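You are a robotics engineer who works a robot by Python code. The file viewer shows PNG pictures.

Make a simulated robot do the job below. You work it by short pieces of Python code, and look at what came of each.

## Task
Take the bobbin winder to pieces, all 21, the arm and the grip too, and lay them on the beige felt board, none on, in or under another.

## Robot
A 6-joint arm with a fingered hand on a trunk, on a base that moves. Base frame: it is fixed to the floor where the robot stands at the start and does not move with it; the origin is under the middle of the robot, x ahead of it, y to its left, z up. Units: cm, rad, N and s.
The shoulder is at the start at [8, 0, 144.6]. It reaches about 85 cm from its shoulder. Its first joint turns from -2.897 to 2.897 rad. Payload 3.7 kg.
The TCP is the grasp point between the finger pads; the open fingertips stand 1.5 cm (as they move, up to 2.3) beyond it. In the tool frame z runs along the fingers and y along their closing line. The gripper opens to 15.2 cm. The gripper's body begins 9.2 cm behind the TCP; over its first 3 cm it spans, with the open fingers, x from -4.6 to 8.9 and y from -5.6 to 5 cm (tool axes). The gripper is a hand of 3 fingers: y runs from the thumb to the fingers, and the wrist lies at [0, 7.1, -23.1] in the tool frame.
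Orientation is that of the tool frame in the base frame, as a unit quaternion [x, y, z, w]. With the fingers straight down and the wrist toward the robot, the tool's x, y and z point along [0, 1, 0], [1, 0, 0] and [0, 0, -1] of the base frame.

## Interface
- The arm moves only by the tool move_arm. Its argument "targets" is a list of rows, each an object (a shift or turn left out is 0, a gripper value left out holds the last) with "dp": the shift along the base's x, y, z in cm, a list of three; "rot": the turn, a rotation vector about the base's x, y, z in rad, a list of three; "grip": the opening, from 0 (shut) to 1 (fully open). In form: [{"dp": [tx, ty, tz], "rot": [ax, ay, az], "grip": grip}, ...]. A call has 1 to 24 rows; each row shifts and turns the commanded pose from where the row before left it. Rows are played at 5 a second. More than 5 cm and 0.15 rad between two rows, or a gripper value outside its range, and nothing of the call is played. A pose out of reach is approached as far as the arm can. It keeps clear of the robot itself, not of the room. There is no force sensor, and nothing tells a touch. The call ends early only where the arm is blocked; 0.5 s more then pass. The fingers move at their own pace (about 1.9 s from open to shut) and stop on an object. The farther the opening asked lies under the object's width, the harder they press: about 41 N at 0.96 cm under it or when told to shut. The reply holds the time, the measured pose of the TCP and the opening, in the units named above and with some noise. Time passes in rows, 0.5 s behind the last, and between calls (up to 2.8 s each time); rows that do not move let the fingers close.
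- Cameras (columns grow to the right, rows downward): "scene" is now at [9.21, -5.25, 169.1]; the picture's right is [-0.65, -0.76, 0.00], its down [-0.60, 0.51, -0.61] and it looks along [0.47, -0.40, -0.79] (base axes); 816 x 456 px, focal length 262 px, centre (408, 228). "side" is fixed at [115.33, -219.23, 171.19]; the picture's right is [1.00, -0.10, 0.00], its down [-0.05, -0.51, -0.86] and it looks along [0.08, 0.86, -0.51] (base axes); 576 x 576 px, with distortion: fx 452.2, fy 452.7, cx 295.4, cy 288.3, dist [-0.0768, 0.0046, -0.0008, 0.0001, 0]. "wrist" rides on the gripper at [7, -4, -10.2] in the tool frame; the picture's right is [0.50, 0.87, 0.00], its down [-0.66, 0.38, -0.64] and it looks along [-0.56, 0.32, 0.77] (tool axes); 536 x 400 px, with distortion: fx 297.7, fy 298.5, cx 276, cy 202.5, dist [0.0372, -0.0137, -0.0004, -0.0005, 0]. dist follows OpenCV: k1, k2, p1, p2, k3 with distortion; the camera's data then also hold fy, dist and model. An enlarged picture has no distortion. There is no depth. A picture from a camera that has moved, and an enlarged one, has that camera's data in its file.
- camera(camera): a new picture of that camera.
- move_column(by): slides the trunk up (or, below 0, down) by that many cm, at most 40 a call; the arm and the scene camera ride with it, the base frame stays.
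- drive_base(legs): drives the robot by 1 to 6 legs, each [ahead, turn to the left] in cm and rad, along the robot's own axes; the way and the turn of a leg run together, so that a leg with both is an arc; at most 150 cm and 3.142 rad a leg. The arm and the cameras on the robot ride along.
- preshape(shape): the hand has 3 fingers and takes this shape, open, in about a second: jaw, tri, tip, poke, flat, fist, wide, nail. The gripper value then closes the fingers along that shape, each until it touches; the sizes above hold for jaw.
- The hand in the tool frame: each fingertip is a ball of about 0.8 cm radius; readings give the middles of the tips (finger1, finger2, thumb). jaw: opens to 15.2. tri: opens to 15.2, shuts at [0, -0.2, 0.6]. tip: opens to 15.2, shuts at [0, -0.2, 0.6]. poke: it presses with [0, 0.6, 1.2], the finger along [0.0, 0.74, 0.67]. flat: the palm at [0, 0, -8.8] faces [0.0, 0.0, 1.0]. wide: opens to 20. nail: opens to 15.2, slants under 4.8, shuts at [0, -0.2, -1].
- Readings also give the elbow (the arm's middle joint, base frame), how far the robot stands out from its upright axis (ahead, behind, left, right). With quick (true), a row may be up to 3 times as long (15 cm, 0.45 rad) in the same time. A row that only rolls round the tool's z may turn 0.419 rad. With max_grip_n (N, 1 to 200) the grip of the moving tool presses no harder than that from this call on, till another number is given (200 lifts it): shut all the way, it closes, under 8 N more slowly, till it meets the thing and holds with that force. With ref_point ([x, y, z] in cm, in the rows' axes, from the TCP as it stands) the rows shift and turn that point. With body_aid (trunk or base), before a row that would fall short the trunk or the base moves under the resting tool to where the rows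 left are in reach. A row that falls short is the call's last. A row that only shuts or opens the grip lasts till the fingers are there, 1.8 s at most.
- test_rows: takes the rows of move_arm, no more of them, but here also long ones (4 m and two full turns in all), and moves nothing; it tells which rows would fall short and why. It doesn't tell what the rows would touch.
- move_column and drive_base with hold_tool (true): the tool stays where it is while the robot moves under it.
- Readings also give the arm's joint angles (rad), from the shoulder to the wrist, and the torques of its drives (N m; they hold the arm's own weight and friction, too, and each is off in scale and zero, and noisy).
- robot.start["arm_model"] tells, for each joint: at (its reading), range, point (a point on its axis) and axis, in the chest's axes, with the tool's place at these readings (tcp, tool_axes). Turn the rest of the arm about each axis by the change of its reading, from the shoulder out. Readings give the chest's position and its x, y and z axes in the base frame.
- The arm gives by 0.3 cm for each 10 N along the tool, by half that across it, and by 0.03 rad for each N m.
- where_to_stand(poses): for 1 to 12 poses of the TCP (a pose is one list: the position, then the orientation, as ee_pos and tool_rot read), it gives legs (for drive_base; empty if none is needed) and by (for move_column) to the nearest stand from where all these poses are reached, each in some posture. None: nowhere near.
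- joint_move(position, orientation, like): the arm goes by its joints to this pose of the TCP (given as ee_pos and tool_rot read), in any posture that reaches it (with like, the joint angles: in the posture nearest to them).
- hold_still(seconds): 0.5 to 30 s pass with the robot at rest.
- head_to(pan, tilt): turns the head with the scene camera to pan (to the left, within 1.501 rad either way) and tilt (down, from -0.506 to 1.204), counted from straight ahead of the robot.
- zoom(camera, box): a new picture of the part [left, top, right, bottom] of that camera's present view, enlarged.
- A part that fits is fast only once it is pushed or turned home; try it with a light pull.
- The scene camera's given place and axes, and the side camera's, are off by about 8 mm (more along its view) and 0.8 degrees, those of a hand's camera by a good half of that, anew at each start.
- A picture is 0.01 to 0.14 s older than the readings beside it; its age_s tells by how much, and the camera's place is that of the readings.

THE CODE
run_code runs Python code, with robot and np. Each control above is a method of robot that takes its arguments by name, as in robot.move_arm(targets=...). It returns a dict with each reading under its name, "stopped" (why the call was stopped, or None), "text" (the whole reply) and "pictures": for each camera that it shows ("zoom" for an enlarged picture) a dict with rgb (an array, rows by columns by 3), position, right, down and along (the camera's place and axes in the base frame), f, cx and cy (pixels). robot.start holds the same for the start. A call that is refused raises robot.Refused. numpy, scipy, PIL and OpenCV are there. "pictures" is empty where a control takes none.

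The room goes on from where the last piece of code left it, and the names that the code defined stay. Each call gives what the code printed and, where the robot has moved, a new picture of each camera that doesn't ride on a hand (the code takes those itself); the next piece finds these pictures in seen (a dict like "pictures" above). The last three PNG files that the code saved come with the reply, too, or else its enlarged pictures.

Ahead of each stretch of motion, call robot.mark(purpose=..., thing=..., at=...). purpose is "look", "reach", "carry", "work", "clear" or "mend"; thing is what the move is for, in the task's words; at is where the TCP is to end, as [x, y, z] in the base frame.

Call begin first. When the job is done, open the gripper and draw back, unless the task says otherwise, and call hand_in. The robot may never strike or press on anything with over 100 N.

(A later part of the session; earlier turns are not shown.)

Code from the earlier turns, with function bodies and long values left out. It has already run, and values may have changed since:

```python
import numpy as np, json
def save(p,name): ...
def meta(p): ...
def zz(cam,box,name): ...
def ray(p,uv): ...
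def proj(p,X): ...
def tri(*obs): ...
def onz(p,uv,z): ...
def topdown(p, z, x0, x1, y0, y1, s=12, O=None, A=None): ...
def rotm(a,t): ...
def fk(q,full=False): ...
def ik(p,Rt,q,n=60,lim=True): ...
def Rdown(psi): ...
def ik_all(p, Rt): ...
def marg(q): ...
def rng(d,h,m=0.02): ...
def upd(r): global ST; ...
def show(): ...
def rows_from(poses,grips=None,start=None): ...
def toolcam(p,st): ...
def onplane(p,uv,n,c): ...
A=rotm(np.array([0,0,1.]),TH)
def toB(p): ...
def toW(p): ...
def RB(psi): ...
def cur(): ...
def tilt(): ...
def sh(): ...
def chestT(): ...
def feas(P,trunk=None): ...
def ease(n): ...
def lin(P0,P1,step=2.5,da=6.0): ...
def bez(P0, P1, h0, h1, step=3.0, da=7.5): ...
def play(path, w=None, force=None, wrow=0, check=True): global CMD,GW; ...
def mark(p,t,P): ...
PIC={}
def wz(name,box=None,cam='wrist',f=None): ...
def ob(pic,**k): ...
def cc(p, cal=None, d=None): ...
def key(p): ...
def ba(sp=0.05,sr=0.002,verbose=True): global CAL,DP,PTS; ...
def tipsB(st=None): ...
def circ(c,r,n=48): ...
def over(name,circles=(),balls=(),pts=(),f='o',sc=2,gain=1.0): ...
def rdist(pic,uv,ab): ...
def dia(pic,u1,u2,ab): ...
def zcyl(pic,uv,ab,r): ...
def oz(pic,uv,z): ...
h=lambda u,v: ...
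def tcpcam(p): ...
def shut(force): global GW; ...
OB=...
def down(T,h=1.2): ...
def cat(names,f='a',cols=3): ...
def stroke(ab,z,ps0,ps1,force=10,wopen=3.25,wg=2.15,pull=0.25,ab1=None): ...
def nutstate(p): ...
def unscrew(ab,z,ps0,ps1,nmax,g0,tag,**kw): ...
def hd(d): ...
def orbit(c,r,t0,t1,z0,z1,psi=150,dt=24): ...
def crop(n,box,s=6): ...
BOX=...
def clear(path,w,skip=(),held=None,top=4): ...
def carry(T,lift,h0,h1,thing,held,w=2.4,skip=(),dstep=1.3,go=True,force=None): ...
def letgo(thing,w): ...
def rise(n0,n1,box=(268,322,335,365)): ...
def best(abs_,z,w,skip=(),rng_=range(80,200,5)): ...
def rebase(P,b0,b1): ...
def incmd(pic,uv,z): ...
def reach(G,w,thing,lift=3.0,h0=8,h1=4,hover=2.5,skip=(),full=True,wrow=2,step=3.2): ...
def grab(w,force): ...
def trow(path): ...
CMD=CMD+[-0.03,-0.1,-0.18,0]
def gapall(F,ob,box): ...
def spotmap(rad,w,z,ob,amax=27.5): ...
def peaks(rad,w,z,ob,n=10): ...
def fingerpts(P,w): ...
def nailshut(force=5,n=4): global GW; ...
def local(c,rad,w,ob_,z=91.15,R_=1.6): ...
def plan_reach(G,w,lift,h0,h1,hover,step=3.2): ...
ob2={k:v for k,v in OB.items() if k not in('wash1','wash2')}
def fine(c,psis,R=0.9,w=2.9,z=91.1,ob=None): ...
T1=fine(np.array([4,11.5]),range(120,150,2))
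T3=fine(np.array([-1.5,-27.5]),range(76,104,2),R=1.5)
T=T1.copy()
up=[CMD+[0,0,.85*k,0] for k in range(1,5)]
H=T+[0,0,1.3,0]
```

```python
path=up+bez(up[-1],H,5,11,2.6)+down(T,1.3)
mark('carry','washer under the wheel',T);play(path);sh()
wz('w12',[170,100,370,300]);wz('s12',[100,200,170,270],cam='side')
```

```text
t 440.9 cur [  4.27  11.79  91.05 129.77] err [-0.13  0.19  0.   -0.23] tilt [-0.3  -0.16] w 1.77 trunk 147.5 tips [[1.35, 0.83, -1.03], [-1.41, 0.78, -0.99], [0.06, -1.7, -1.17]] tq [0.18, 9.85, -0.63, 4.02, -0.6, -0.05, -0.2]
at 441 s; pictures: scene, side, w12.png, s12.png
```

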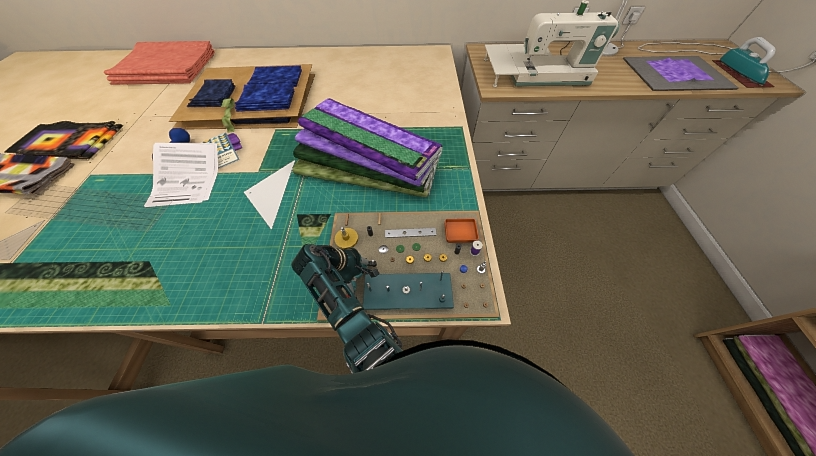

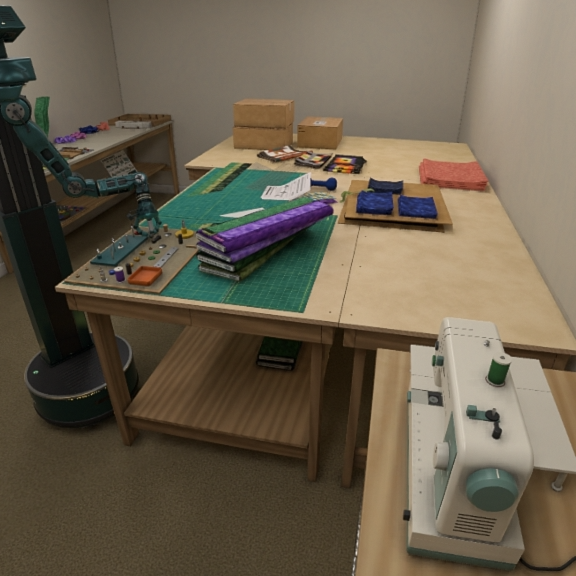

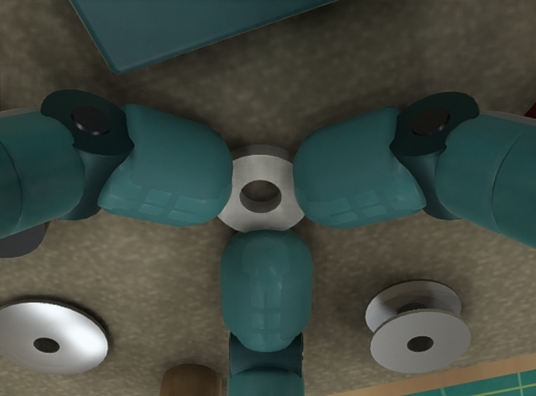

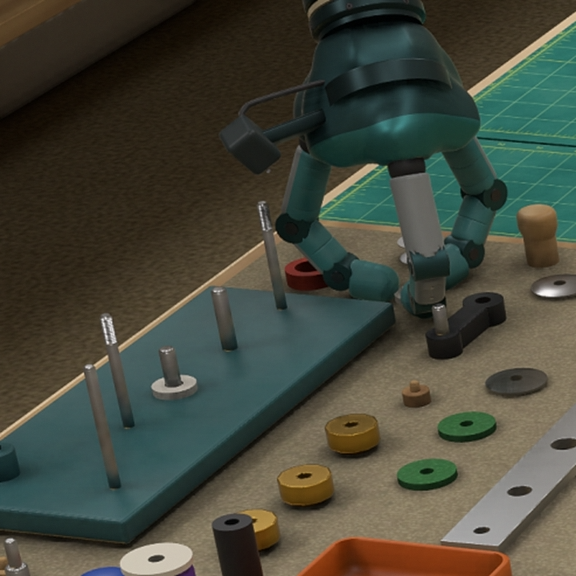

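```python
mark('clear','washer under the wheel',CMD+[0,0,.3,0]); play([CMD.copy(),CMD+[0,0,.1,0],CMD+[0,0,.3,0]],w=[2.4,3.0,None]);sh()
del OB['wash1'];OB['washA']=(4.35,11.7,1.15,91.68)
wz('w13',[170,100,370,300])
G=np.array([0.06,-5.42,92.47,122.])
for a in [(2.8,8,8,1.6),(2.8,9,9,1.6),(2.8,10,9,1.6),(2.8,11,10,1.6),(2.8,12,10,1.6)]:
    p,c,f=plan_reach(G,3.5,*a);print(a,len(p),c,round(f,2),round(max(P[2] for P in p),1))
```

```text
t 442.6 cur [  4.33  11.72  91.38 129.77] err [-0.07  0.12  0.03 -0.23] tilt [-0.4  -0.22] w 2.81 trunk 147.49 tips [[2.05, 1.21, -0.97], [-1.97, 1.1, -0.91], [0.02, -2.26, -0.98]] tq [0.03, 11.15, -0.65, 4.12, -0.63, -0.12, -0.19]
(2.8, 8, 8, 1.6) 10 [('studL', 0.94), ('studR', 1.02), ('pinW', 1.07), ('pinS', 1.21)] 0.15 100.1
(2.8, 9, 9, 1.6) 10 [('studR', 1.02), ('pinW', 1.09), ('pinS', 1.23), ('plate', 1.47)] 0.13 100.9
(2.8, 10, 9, 1.6) 10 [('studR', 1.02), ('pinW', 1.09), ('pinS', 1.23), ('plate', 1.47)] 0.12 101.2
(2.8, 11, 10, 1.6) 11 [('studR', 1.02), ('pinW', 1.1), ('pinS', 1.25), ('plate', 1.47)] 0.1 101.9
(2.8, 12, 10, 1.6) 11 [('studR', 1.02), ('pinW', 1.1), ('pinS', 1.25), ('plate', 1.47)] 0.09 102.3
at 443 s; pictures: scene, side, w13.png
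```

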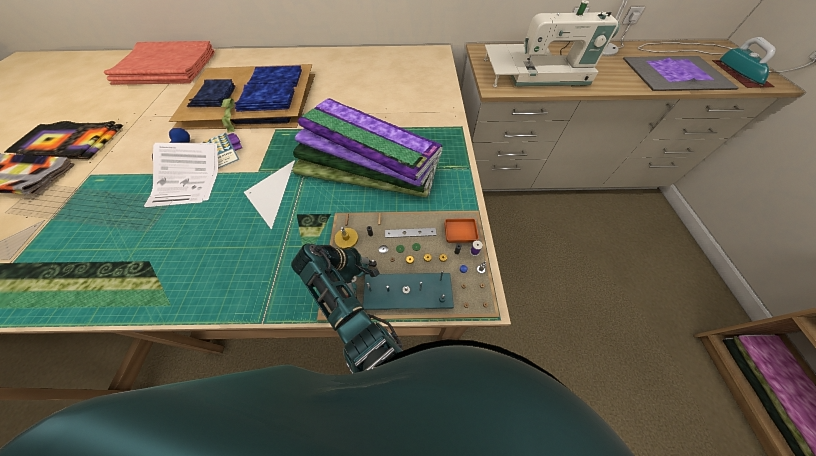

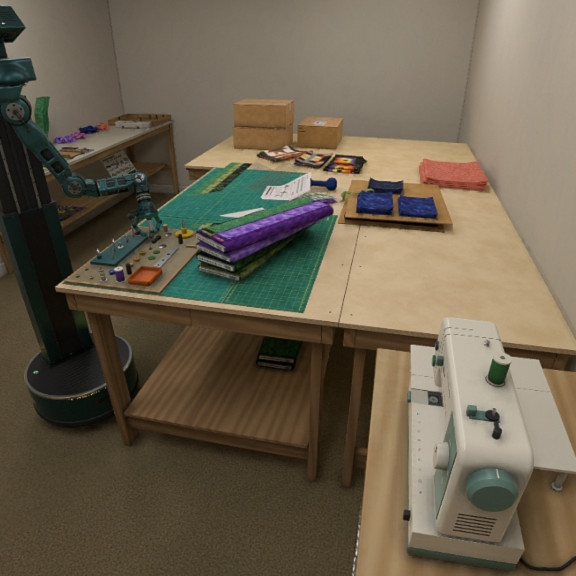

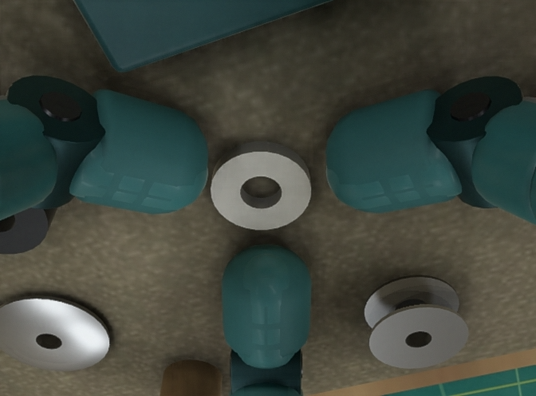

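```python
reach(G,3.5,'washer under the spindle',lift=2.8,h0=10,h1=9,hover=1.6,skip=('plate','wash2','pinS'),wrow=2,full=False)
wz('w14',[170,100,370,300]);wz('s14',[90,218,140,268],cam='side')
```

```text
reach [('studR', 1.02), ('pinW', 1.09), ('pinS', 1.23), ('plate', 1.47)] [('studR', 1.02), ('pinW', 1.13), ('pin', 4.36), ('studL', 4.83)] 0.12
t 445.0 cur [  0.02  -5.32  93.89 122.23] err [-0.04  0.1  -0.18  0.23] tilt [-0.42 -0.19] w 3.28 trunk 147.5 tips [[2.17, 1.31, -0.97], [-2.19, 1.21, -0.86], [-0.02, -2.62, -0.98]] tq [-0.27, 5.94, -0.6, 4.6, -0.66, 0.12, -0.15]
at 445 s; pictures: scene, side, w14.png, s14.png
```

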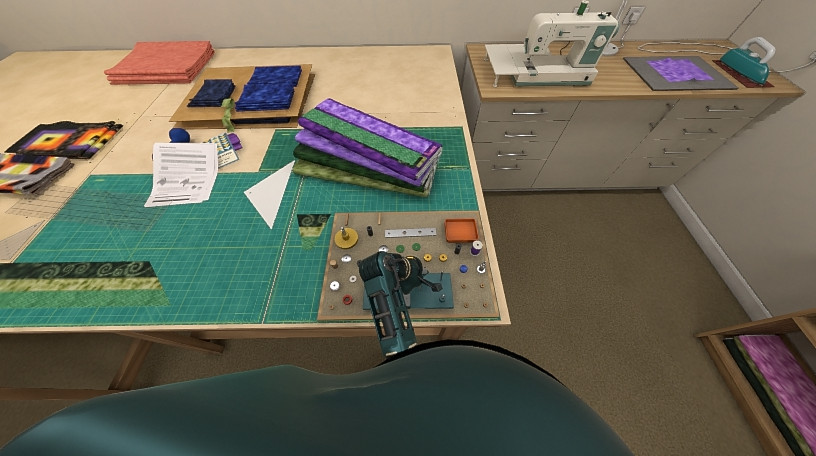

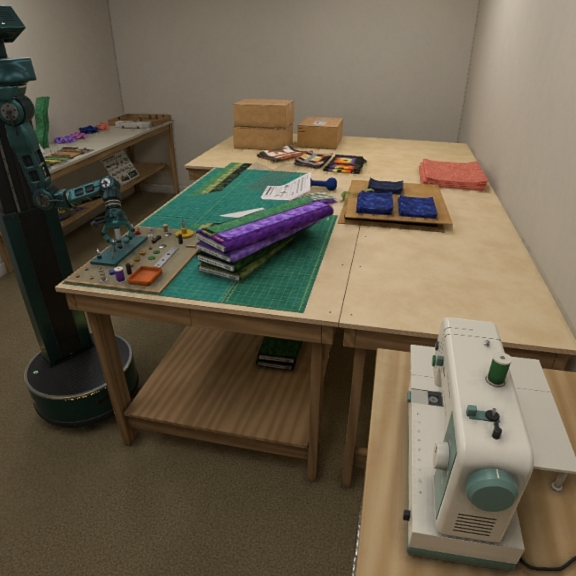

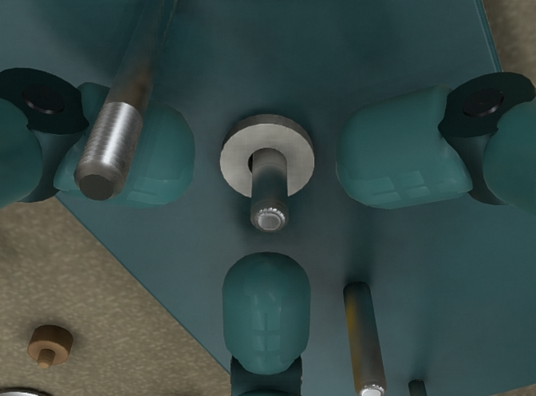

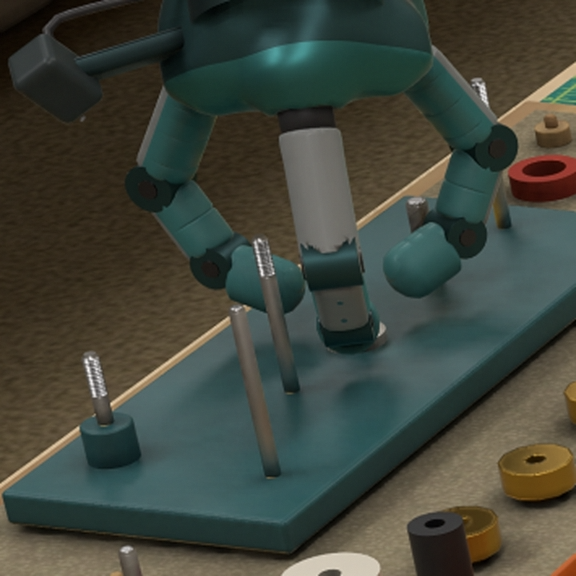

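```python
r1=incmd('w14',(267.5,163),93.17); r2=incmd('w14',(269,220),95.2)
c=0.5*(r1[:2]+r2[:2]); assert np.linalg.norm(c-G[:2])<0.3
G=np.array([c[0],c[1],92.47,122.]);print(G)
mark('reach','washer under the spindle',G)
play([np.r_[G[:2],93.2,122.],G+[0,0,.25,0],G]);sh()
nailshut()
mark('carry','washer under the spindle',CMD+[0,0,.8,0])
play([CMD+[0,0,.8,0]]);sh()
wz('w15',[170,100,370,300]);wz('s15',[94,224,134,264],cam='side')
```

```text
seen [ 0.21 -5.63 93.17] in cmd [ 0.07 -5.41 93.17]
seen [ 0.16 -5.62 95.2 ] in cmd [ 0.02 -5.41 95.2 ]
[  0.04  -5.41  92.47 122.  ]
t 445.8 cur [  0.16  -5.42  92.67 122.12] err [ 0.12 -0.01  0.2   0.12] tilt [-0.16 -0.2 ] w 3.38 trunk 147.53 tips [[2.17, 1.31, -0.97], [-2.25, 1.35, -0.97], [-0.02, -2.62, -0.98]] tq [0.47, 4.88, -0.74, 2.75, -0.3, 0.14, -0.13]
t 447.2 cur [  0.13  -5.42  92.63 122.12] err [ 0.09 -0.01  0.16  0.12] tilt [-0.16 -0.2 ] w 1.76 trunk 147.51 tips [[1.41, 0.77, -0.9], [-1.39, 0.78, -1.11], [0.02, -1.66, -1.07]] tq [0.37, 5.13, -0.68, 3.2, -0.37, 0.23, -0.11]
t 447.9 cur [ -0.06  -5.45  93.06 122.23] err [-0.11 -0.04 -0.21  0.23] tilt [-0.22 -0.35] w 1.72 trunk 147.51 tips [[1.41, 0.77, -0.9], [-1.41, 0.78, -1.05], [0.01, -1.73, -1.03]] tq [0.22, 6.96, -0.65, 4.56, -0.66, 0.08, -0.2]
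at 448 s; pictures: scene, side, w15.png, s15.png
```

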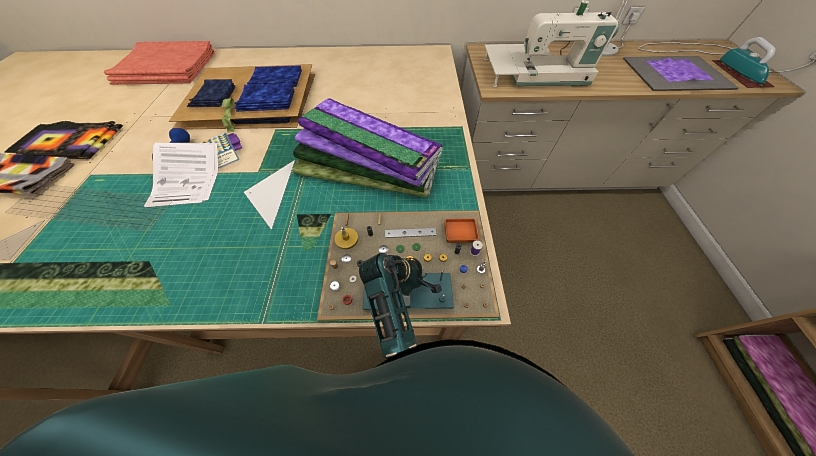

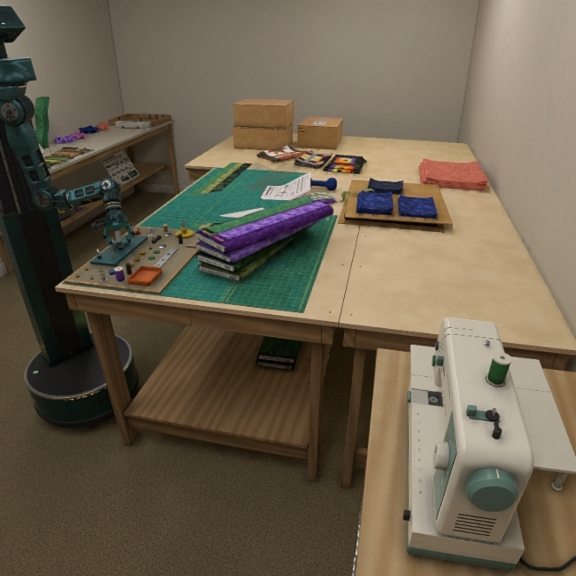

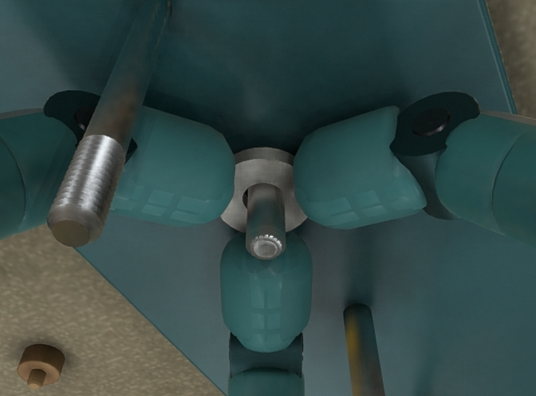

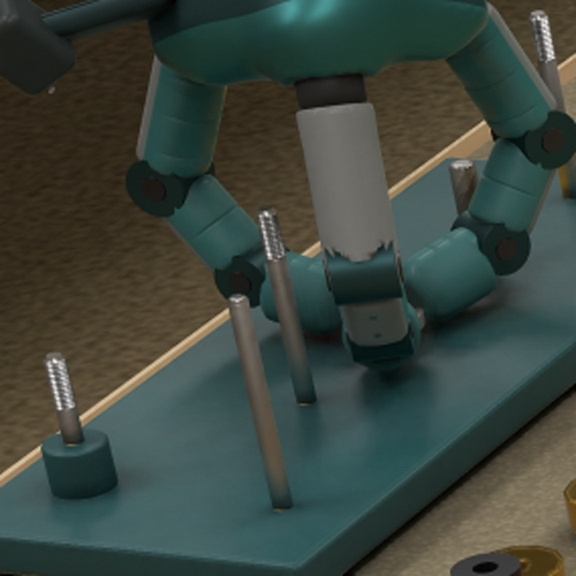

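```python
T=T3.copy();T[2]=91.05
up=[CMD+[0,0,.85*k,0] for k in range(1,4)]+[CMD+[0,0,4.2,0]]
H=T+[0,0,1.3,0]
for h0,h1 in [(6,11),(7,11),(8,11),(8,13),(9,12),(10,11)]:
    path=up+bez(up[-1],H,h0,h1,2.8)+down(T,1.3)
    print(h0,h1,len(path),clear(path[3:-3],1.8,held=(1.15,0.0),skip=('pinS','wash2'),top=3),clear(path[-4:],1.8,held=(1.15,0.0),skip=('pinS','wash2'),top=3),round(min(feas(P) for P in path),2),round(max(P[2] for P in path),1))
wz('s16',[64,250,114,300],cam='side');wz('sc16',[440,268,510,326],cam='scene')
```

```text
6 11 18 [('studR', 0.83), ('p4', 0.97), ('p6', 1.31)] [('p4', 0.84), ('p6', 0.94), ('p3', 1.02)] 0.2 101.4
7 11 18 [('studR', 0.9), ('p4', 0.97), ('p6', 1.31)] [('p4', 0.84), ('p6', 0.94), ('p3', 1.02)] 0.18 101.9
8 11 18 [('studR', 0.95), ('p4', 0.97), ('p6', 1.31)] [('p4', 0.84), ('p6', 0.94), ('p3', 1.02)] 0.17 102.3
8 13 19 [('studR', 0.97), ('p4', 0.97), ('p6', 1.31)] [('p4', 0.84), ('p6', 0.94), ('p3', 1.02)] 0.16 102.9
9 12 19 [('p4', 0.97), ('studR', 0.98), ('p6', 1.31)] [('p4', 0.84), ('p6', 0.94), ('p3', 1.02)] 0.15 103.0
10 11 19 [('p4', 0.97), ('studR', 1.0), ('p6', 1.31)] [('p4', 0.84), ('p6', 0.94), ('p3', 1.02)] 0.14 103.1
at 448 s; pictures: s16.png, sc16.png
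```

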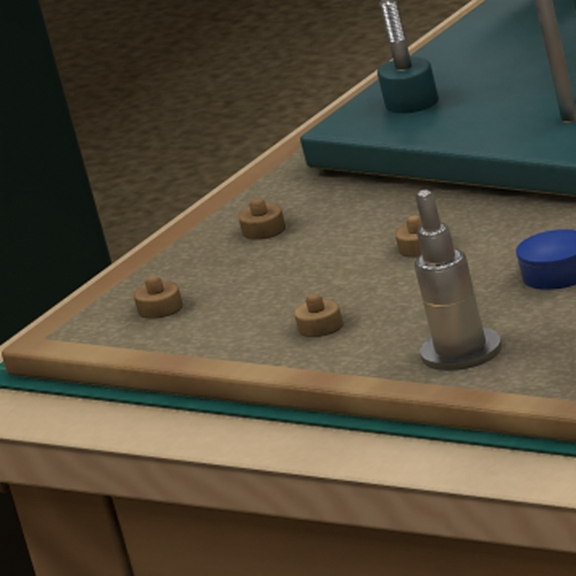

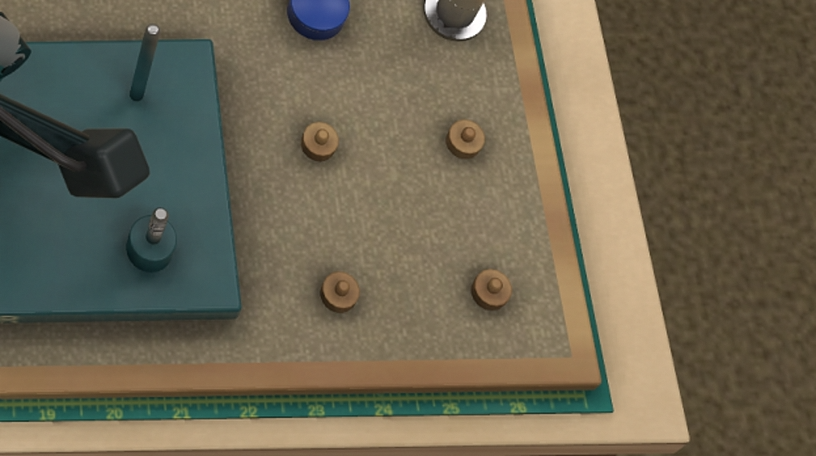

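```python
path=up+bez(up[-1],H,9,12,2.9)+down(T,1.3)
mark('carry','washer under the spindle',T);play(path);sh()
wz('w17',[170,100,370,300]);wz('s17',[60,236,124,300],cam='side')
```

```text
t 452.0 cur [ -1.1  -28.15  91.13  91.88] err [ 0.   -0.05  0.08 -0.12] tilt [-0.13  0.09] w 1.72 trunk 147.52 tips [[1.41, 0.77, -0.9], [-1.46, 0.68, -1.09], [0.01, -1.64, -1.1]] tq [0.76, 6.71, -0.74, 3.9, -0.37, 0.25, -0.19]
at 452 s; pictures: scene, side, w17.png, s17.png
```

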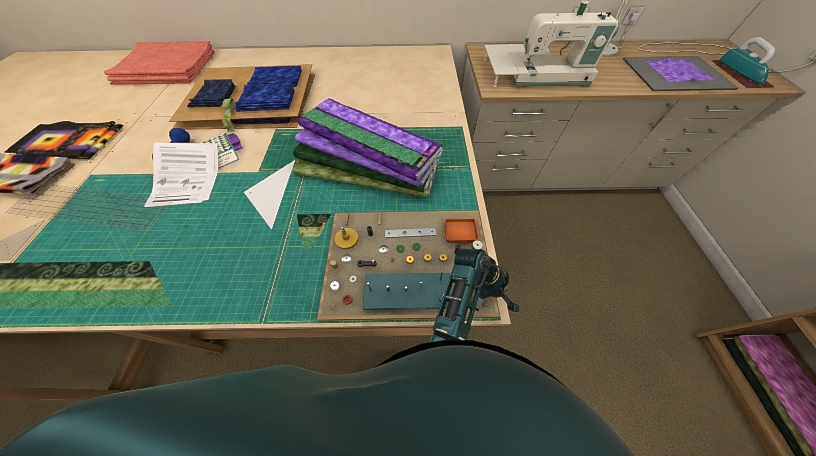

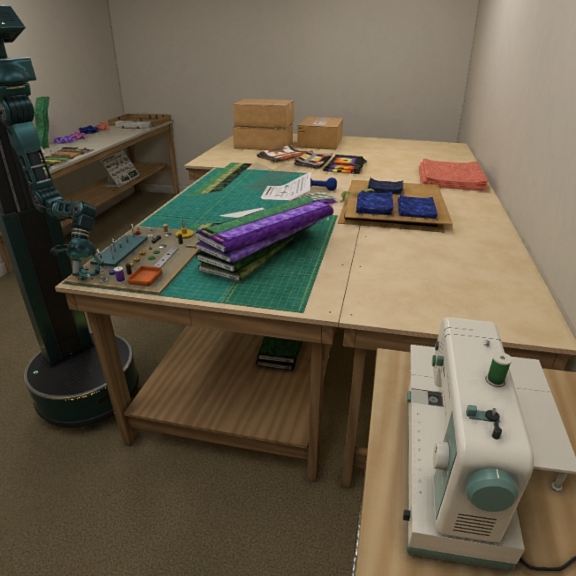

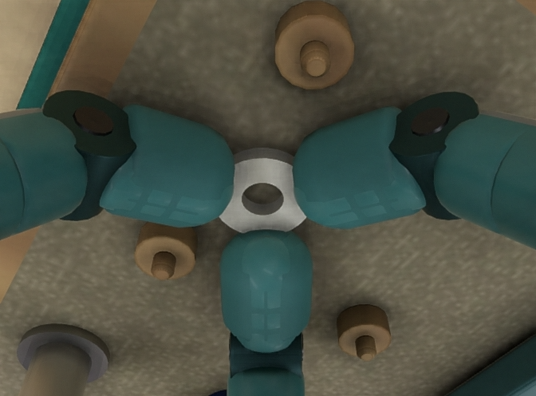

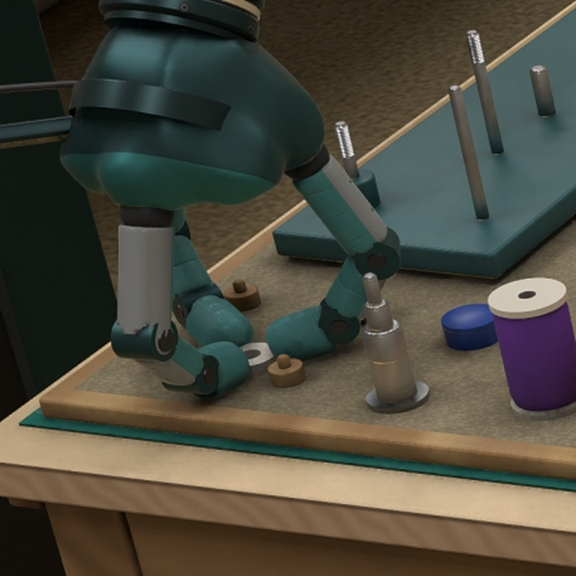

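```python
OB.pop('wash2',None)
E=np.array([-4.,-42.,108.,72.])
P0=CMD.copy()
rel=[P0.copy(),P0+[0,0,.1,0],P0+[0,0,.3,0],P0+[0,0,1.3,0],P0+[0,0,3,0]]
out=bez(rel[-1],E,12,0.5,3.2)
print(np.round(np.array(out),1),[round(feas(P),2) for P in out])
ws=[2.4,3.0,None,None,None]+[ (None if P[2]<101.5 else 15.2) for P in out]
print(clear(rel+out,3.0),clear([P for P in out if P[2]>=101.5],15.2))
rows=[];Q=CMD
for P in rel+out:
    rows.append(dict(dp=[float(v) for v in A@(P-Q)[:3]],rot=[0.,0.,float(np.radians(P[3]-Q[3]))]));Q=P
print(robot.test_rows(targets=rows)['text'][:600])
```

```text
[[ -1.2 -28.4  97.2  91.5]
 [ -1.4 -29.5 100.1  90. ]
 [ -1.8 -31.3 102.6  87.4]
 [ -2.2 -33.5 104.7  84.2]
 [ -2.8 -36.2 106.3  80.4]
 [ -3.4 -39.  107.5  76.3]
 [ -4.  -42.  108.   72. ]] [np.float64(0.41), np.float64(0.33), np.float64(0.26), np.float64(0.21), np.float64(0.18), np.float64(0.17), np.float64(0.18)]
[('p5', 0.93), ('p4', 0.95), ('p3', 0.95), ('p6', 1.03)] [('spindle2', 5.88), ('spindle', 8.04), ('spool', 8.06), ('spacerR', 9.4)]
every row is in reach
fingertips at the last pose, as now bent (base frame): [[44.5, -77.2, 108.9], [46.8, -78.8, 109.0], [44.2, -80.0, 109.0]]
at 452 s; pictures: scene, side
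```

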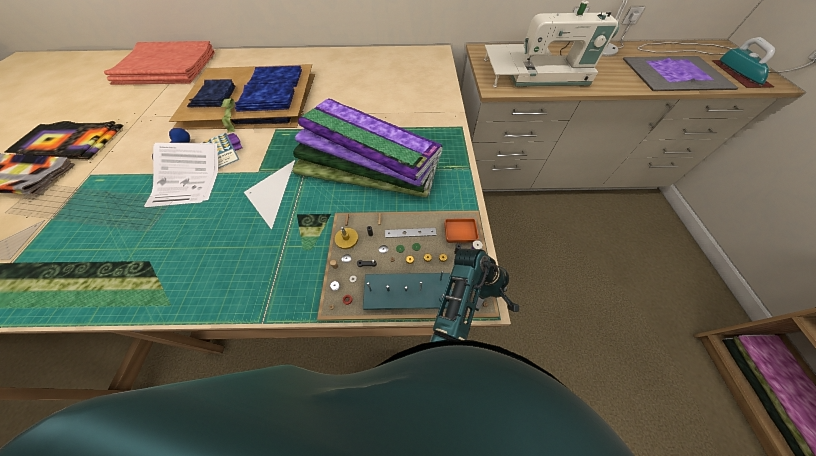

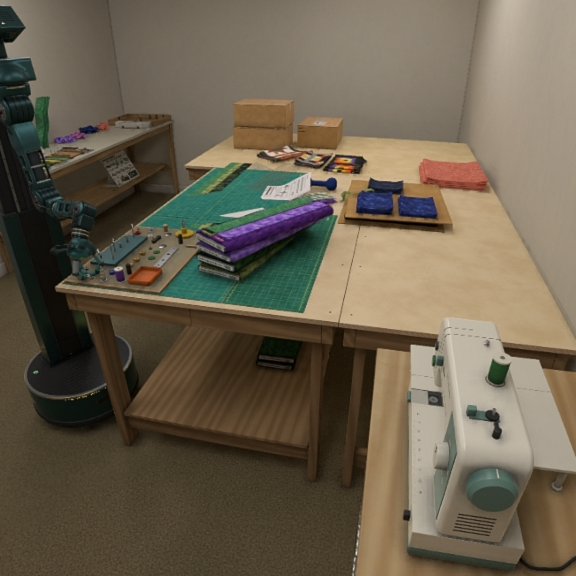

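```python
mark('clear','washer under the spindle',rel[2]); play(rel[:3],w=ws[:3]);sh()
wz('w18',[170,100,370,300])
```

```text
t 453.5 cur [ -1.08 -28.07  91.21  91.88] err [ 0.02  0.03 -0.14 -0.12] tilt [-0.13  0.09] w 2.91 trunk 147.55 tips [[1.95, 1.21, -1.01], [-1.98, 1.19, -1.03], [0.01, -2.35, -0.93]] tq [0.28, 8.05, -0.68, 4.55, -0.52, 0.07, -0.23]
at 453 s; pictures: scene, side, w18.png
```

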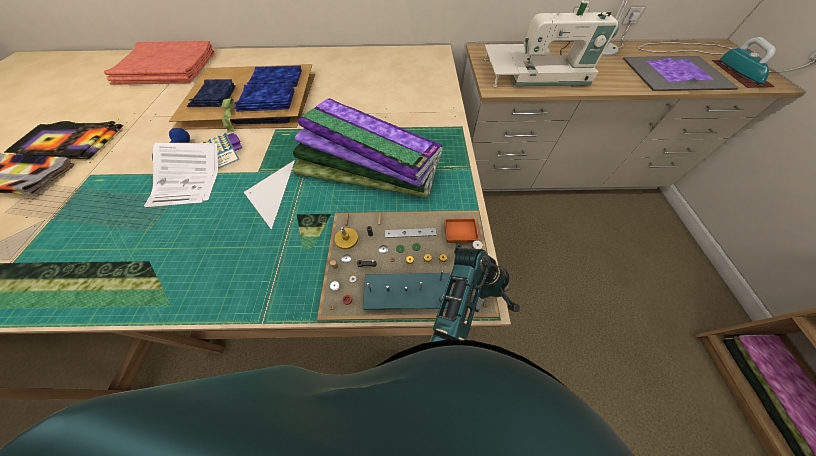

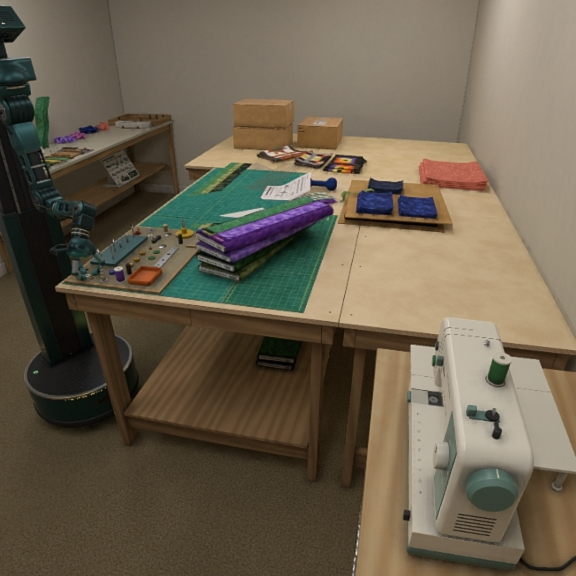

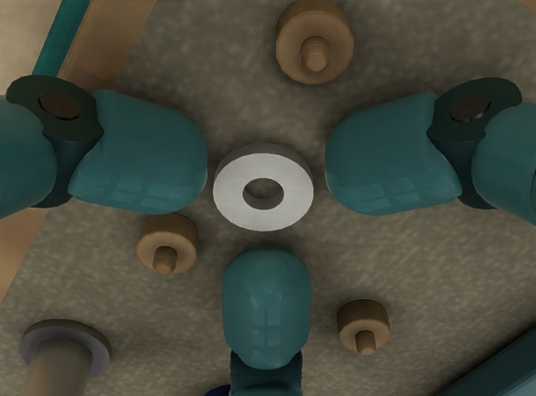

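```python
mark('clear','bobbin winder',E); play(rel[3:]+out,w=ws[3:]);sh()
wz('fin1',[310,205,520,325],cam='scene');wz('fin2',[60,205,200,305],cam='side');wz('fin3',[310,205,420,325],cam='scene')
```

```text
t 455.8 cur [ -4.09 -41.96 107.98  72.  ] err [-0.09  0.04 -0.02  0.  ] tilt [-0.23  0.23] w 15.14 trunk 147.55 tips [[7.35, 4.18, 0.54], [-7.39, 4.13, 0.61], [-0.05, -8.37, 0.71]] tq [-0.03, 11.27, -0.64, 4.01, -0.56, 0.4, -0.14]
at 456 s; pictures: scene, side, fin1.png, fin2.png, fin3.png
```

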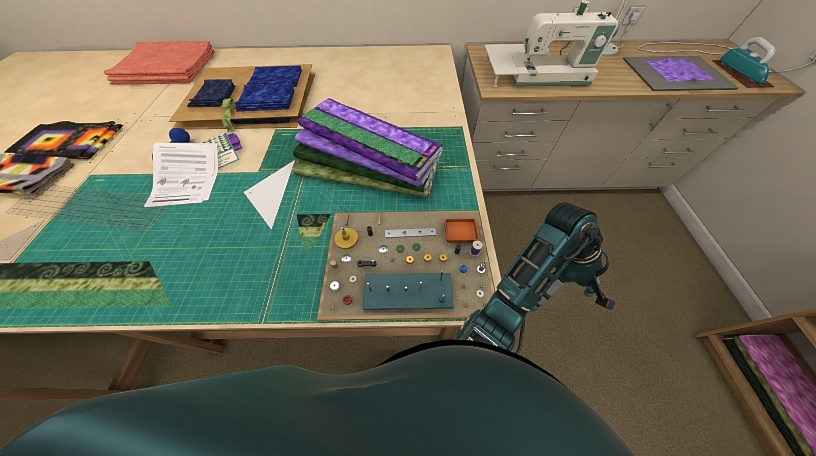

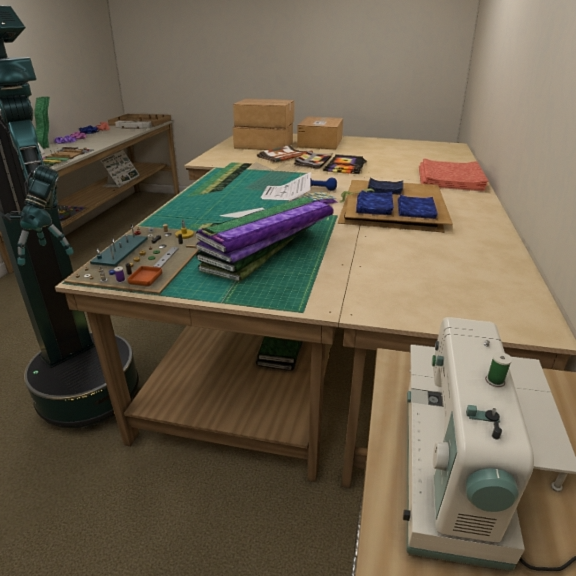

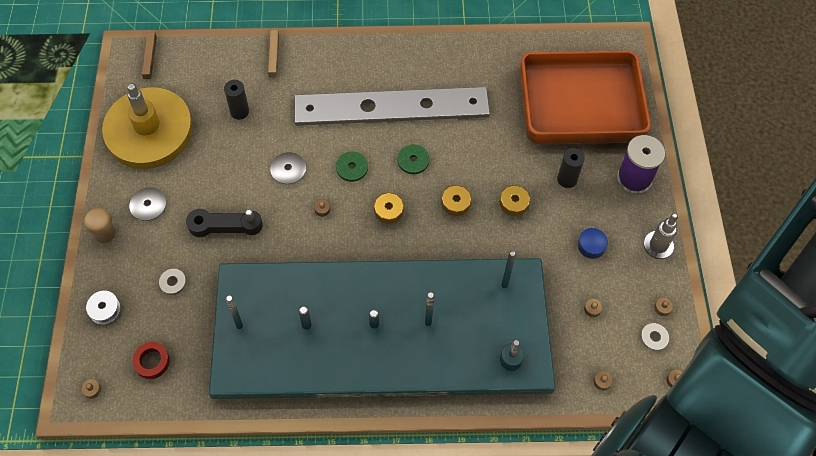

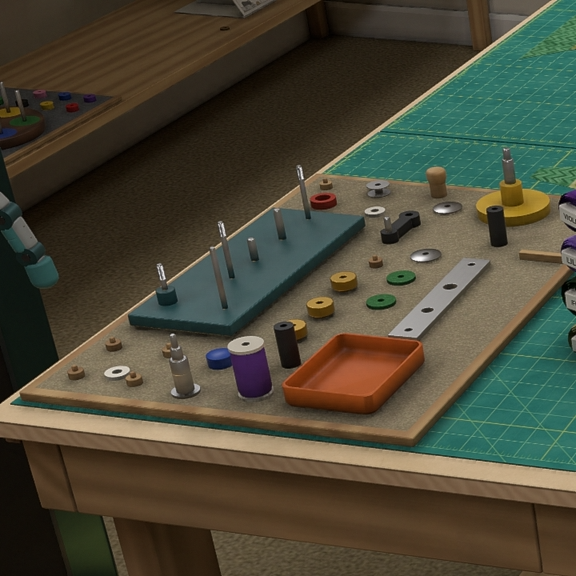

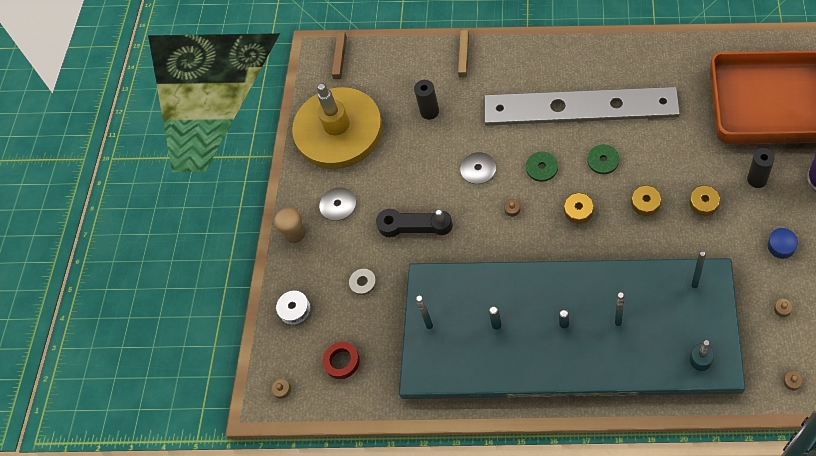

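```python
wz('fin4',[318,218,388,298],cam='scene');wz('fin5',[430,232,500,302],cam='scene');wz('fin6',[145,138,225,212],cam='scene')
```

```text
at 456 s; pictures: fin4.png, fin5.png, fin6.png
```

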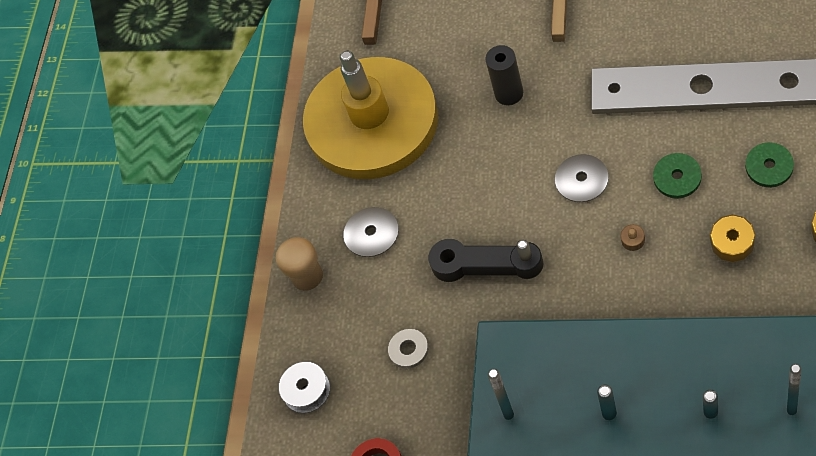

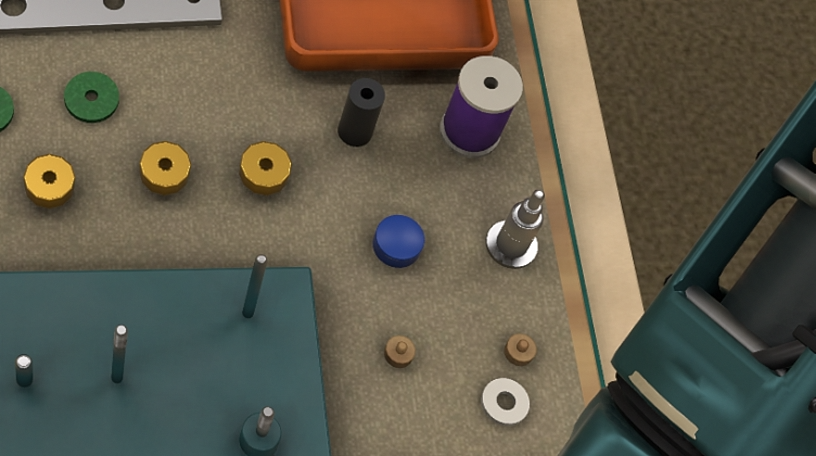

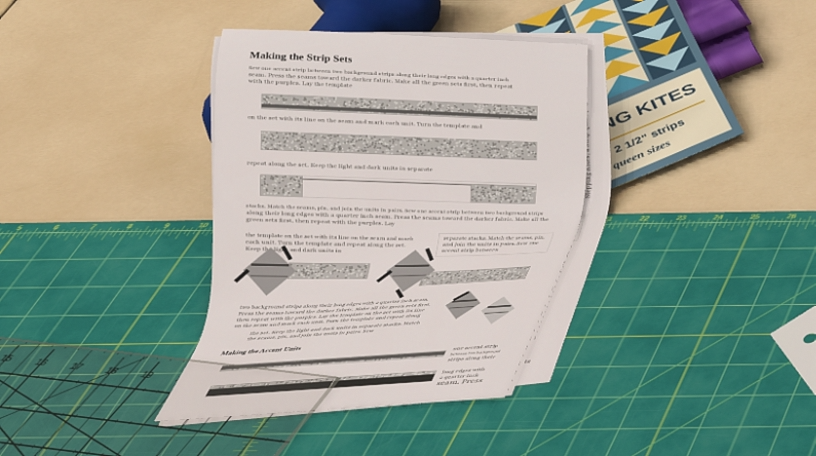

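```python
print(list(PIC.keys()))
print(robot.start.keys())
print(robot.start['text'][:3000])
import os;print(sorted(f for f in os.listdir('.') if f.endswith('.png'))[:400])
```

```text
['wa', 'wb', 'wc', 'w2', 'w2z', 'w2a', 'w2b', 's3', 'w3', 'w3a', 'w3b', 'zA', 'zB', 'zC', 'z1', 'zS', 'zS2', 'sL', 'sR', 'zD', 'zE', 'z3', 'd1', 'w3c', 'g1', 'g1s', 'g2', 'g2s', 'g3', 'g3z', 'g3s', 'g3p', 's4', 'd4', 'g4s', 'a1', 'a1s', 'a2', 'a2s', 'b1', 'b1s', 'b1d', 'b2', 'b2s', 'b3', 'b3s', 'n1', 'n1s', 'n2', 'n3', 'n3s', 'n3z', 'n4z', 'n4s', 'n5z', 'n6z', 'n6s', 'n7z', 'n8z', 'n9z', 'n9s', 'nA0', 'nA1', 'nA2', 'nA3', 'nA4', 'nA5', 'nAs', 'nB0', 'nB1', 'nB2', 'nB3', 'nB4', 'nB5', 'nB6', 'nB7', 'nBs', 'r0', 'r0z', 'r0s', 'r0f', 'r0g', 'r1z', 'r1s', 'r1', 'r2z', 'r2s', 'r3z', 'r3s', 'q0', 'q0z', 'q0s', 'q1z', 'q1s', 'q2z', 'q2s', 'q3z', 'q3s', 'q4z', 'q4s', 'q5s', 'q5z0', 'q5s0', 'q5z1', 'q5s1', 'q5z2', 'q5s2', 'q5z3', 'q5s3', 'q6s', 'q6z', 'q7z', 'q7s', 'q8z', 'q8s', 'q9z', 'q9s', 'q10z', 'q11z', 'q11s', 'br0', 'br0z', 'br0s', 'br0d', 'br1', 'br1d', 'br2', 'br2d', 'br3', 'br3s', 'br4s', 'br5', 'br5s', 'c0', 'c0z', 'c1z', 'c1s', 'c2z', 'c2s', 'c3z', 'c3s', 'c4z', 'c4s', 'c5z', 's1z', 's1s', 's2z', 's2s', 'p1z', 'p2z', 'p2s', 't0', 't0z', 't0s', 't1s', 't1z', 't2s', 't2z', 't3z', 't3', 't3y', 't3s', 't4z', 't4s', 't5z', 't5s', 'u0s', 'u0c', 'p3z', 'p4z', 'p5z', 'p5s', 'h0z', 'h0s', 'h1z', 'h1s', 'h2z', 'h2s', 'h3s', 'h3z', 'y0z', 'y0s', 'y1z', 'y1s', 'y2z', 'y2s', 'v0z', 'v1z', 'v1s', 'v2z', 'v2s', 'k0', 'k0z', 'k0s', 'k1z', 'k1s', 'k2z', 'k2s', 'k3z', 'k4z', 'k4s', 'k5z', 'k5s', 'k6z', 'k6s', 'k7z', 'k7s', 'k8z', 'k8s', 'm0z', 'm0s', 'm1z', 'm2z', 'm2s', 'm3z', 'm4z', 'm5z', 's0', 'sc0', 'w0', 'w1', 's1', 's2', 'w4', 'w5', 's5', 'w6', 's6', 'w7', 's7', 'w8', 's8', 'w9', 's9', 'sc9', 'w10',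 's10', 'w11', 's11', 'w12', 's12', 'w13', 'w14', 's14', 'w15', 's15', 's16', 'sc16', 'w17', 's17', 'w18', 'fin1', 'fin2', 'fin3', 'fin4', 'fin5', 'fin6']
dict_keys(['stopped', 'text', 't', 'ee_pos', 'tool_rot', 'width', 'shape', 'fingertips', 'joint angles', 'joint torques', 'elbow', 'trunk travel left (down, up)', 'robot x, y, heading', 'stands out', 'chest position', 'chest axes', 'head pan, tilt', 'pictures', 'arm_model'])
t: 0.0
ee_pos: [53.09, -8.39, 92.22]
tool_rot: [0.707, 0.707, -0.001, 0.001]
width: 15.17
shape: jaw
fingertips: [[7.24, 4.19, 0.59], [-7.26, 4.2, 0.55], [-0.06, -8.41, 0.57]]
joint angles: [0.161, 0.867, 0.0, 0.454, -0.113, -2.011, -0.171]
joint torques: [0.25, 15.5, -0.68, 3.16, -0.1, -0.63, -0.19]
elbow: [36.03, -4.51, 124.99]
trunk travel left (down, up): [-80.7, 3.3]
robot x, y, heading: [-0.17, 0.04, -0.001]
stands out: [65.6, 26.8, 30.4, 30.4]
chest position: [0.06, 0.05, 144.63]
chest axes: [[1.0, 0.0, 0.0], [0.0, 1.0, 0.0], [0.0, 0.0, 1.0]]
head pan, tilt: [-0.702, 0.913]
['a.png', 'a1.png', 'a1s.png', 'a2.png', 'a2s.png', 'b.png', 'b1.png', 'b1d.png', 'b1s.png', 'b2.png', 'b2s.png', 'b3.png', 'b3s.png', 'br0.png', 'br0d.png', 'br0s.png', 'br0z.png', 'br1.png', 'br1d.png', 'br2.png', 'br2d.png', 'br3.png', 'br3s.png', 'br4s.png', 'br5.png', 'br5s.png', 'c.png', 'c0.png', 'c0z.png', 'c1s.png', 'c1z.png', 'c2s.png', 'c2z.png', 'c3s.png', 'c3z.png', 'c4s.png', 'c4z.png', 'c5z.png', 'd1.png', 'd4.png', 'fin1.png', 'fin2.png', 'fin3.png', 'fin4.png', 'fin5.png', 'fin6.png', 'g1.png', 'g1s.png', 'g2.png', 'g2s.png', 'g3.png', 'g3p.png', 'g3s.png', 'g3z.png', 'g4s.png', 'h0s.png', 'h0z.png', 'h1s.png', 'h1z.png', 'h2s.png', 'h2z.png', 'h3s.png', 'h3z.png', 'k0.png', 'k0s.png', 'k0z.png', 'k1s.png', 'k1z.png', 'k2s.png', 'k2z.png', 'k3z.png', 'k4s.png',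 'k4z.png', 'k5s.png', 'k5z.png', 'k6s.png', 'k6z.png', 'k7s.png', 'k7z.png', 'k8s.png', 'k8z.png', 'm0s.png', 'm0z.png', 'm1z.png', 'm2s.png', 'm2z.png', 'm3z.png', 'm4z.png', 'm5z.png', 'n1.png', 'n1s.png', 'n2.png', 'n3.png', 'n3s.png', 'n3z.png', 'n4s.png', 'n4z.png', 'n6s.png', 'n9s.png', 'nAs.png', 'nBs.png', 'p1z.png', 'p2s.png', 'p2z.png', 'p3z.png', 'p4z.png', 'p5s.png', 'p5z.png', 'q0.png', 'q0s.png', 'q0z.png', 'q10z.png', 'q11s.png', 'q11z.png', 'q1s.png', 'q1z.png', 'q2s.png', 'q2z.png', 'q3s.png', 'q3z.png', 'q4s.png', 'q4z.png', 'q6s.png', 'q6z.png', 'q7s.png', 'q7z.png', 'q8s.png', 'q8z.png', 'q9s.png', 'q9z.png', 'r0.png', 'r0f.png', 'r0g.png', 'r0s.png', 'r0z.png', 'r1.png', 'r1s.png', 'r1z.png', 'r2z.png', 'r3s.png', 'r3z.png', 's0.png', 's1.png', 's10.png', 's11.png', 's12.png', 's14.png', 's15.png', 's16.png', 's17.png', 's1s.png', 's1z.png', 's2.png', 's2s.png', 's2z.png', 's3.png', 's4.png', 's5.png', 's6.png', 's7.png', 's8.png', 's9.png', 'sc0.png', 'sc16.png', 'sc9.png', 't.png', 't0.png', 't0s.png', 't0z.png', 't1s.png', 't1z.png', 't2s.png', 't2z.png', 't3.png', 't3s.png', 't3y.png', 't3z.png', 't4s.png', 't4z.png', 't5s.png', 't5z.png', 'u0c.png', 'u0s.png', 'v0z.png', 'v1s.png', 'v1z.png', 'v2s.png', 'v2z.png', 'w0.png', 'w1.png', 'w10.png', 'w11.png', 'w12.png', 'w13.png', 'w14.png', 'w15.png', 'w17.png', 'w18.png', 'w2.png', 'w2a.png', 'w2b.png', 'w2z.png', 'w3.png', 'w3a.png', 'w3b.png', 'w3c.png', 'w4.png', 'w5.png', 'w6.png', 'w7.png', 'w8.png', 'w9.png', 'y0s.png', 'y0z.png', 'y1s.png', 'y1z.png', 'y2s.png', 'y2z.png']
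at 456 s; pictures: none, as the robot has not moved
```

```python
from PIL import Image,ImageDraw
names=['wa','wb','wc','w2z','w2a','w2b','w3a','w3b','zA','zB','zC','z1','zS','zS2','sL','sR','zD','zE','z3','d1']
W=400;Hh=300
sheet=Image.new('RGB',(W*5,Hh*4))
for i,n in enumerate(names):
    im=Image.fromarray(np.asarray(PIC[n]['rgb']).astype('uint8'));im.thumbnail((W,Hh));ImageDraw.Draw(im).text((3,3),n,fill=(255,255,0));sheet.paste(im,(i%5*W,i//5*Hh))
sheet.save('sheet.png')
Image.fromarray(np.asarray(robot.start['pictures']['scene']['rgb']).astype('uint8')).save('start_scene.png')
Image.fromarray(np.asarray(robot.start['pictures']['side']['rgb']).astype('uint8')).save('start_side.png')
```

```text
at 456 s; pictures: sheet.png, start_scene.png, start_side.png
```

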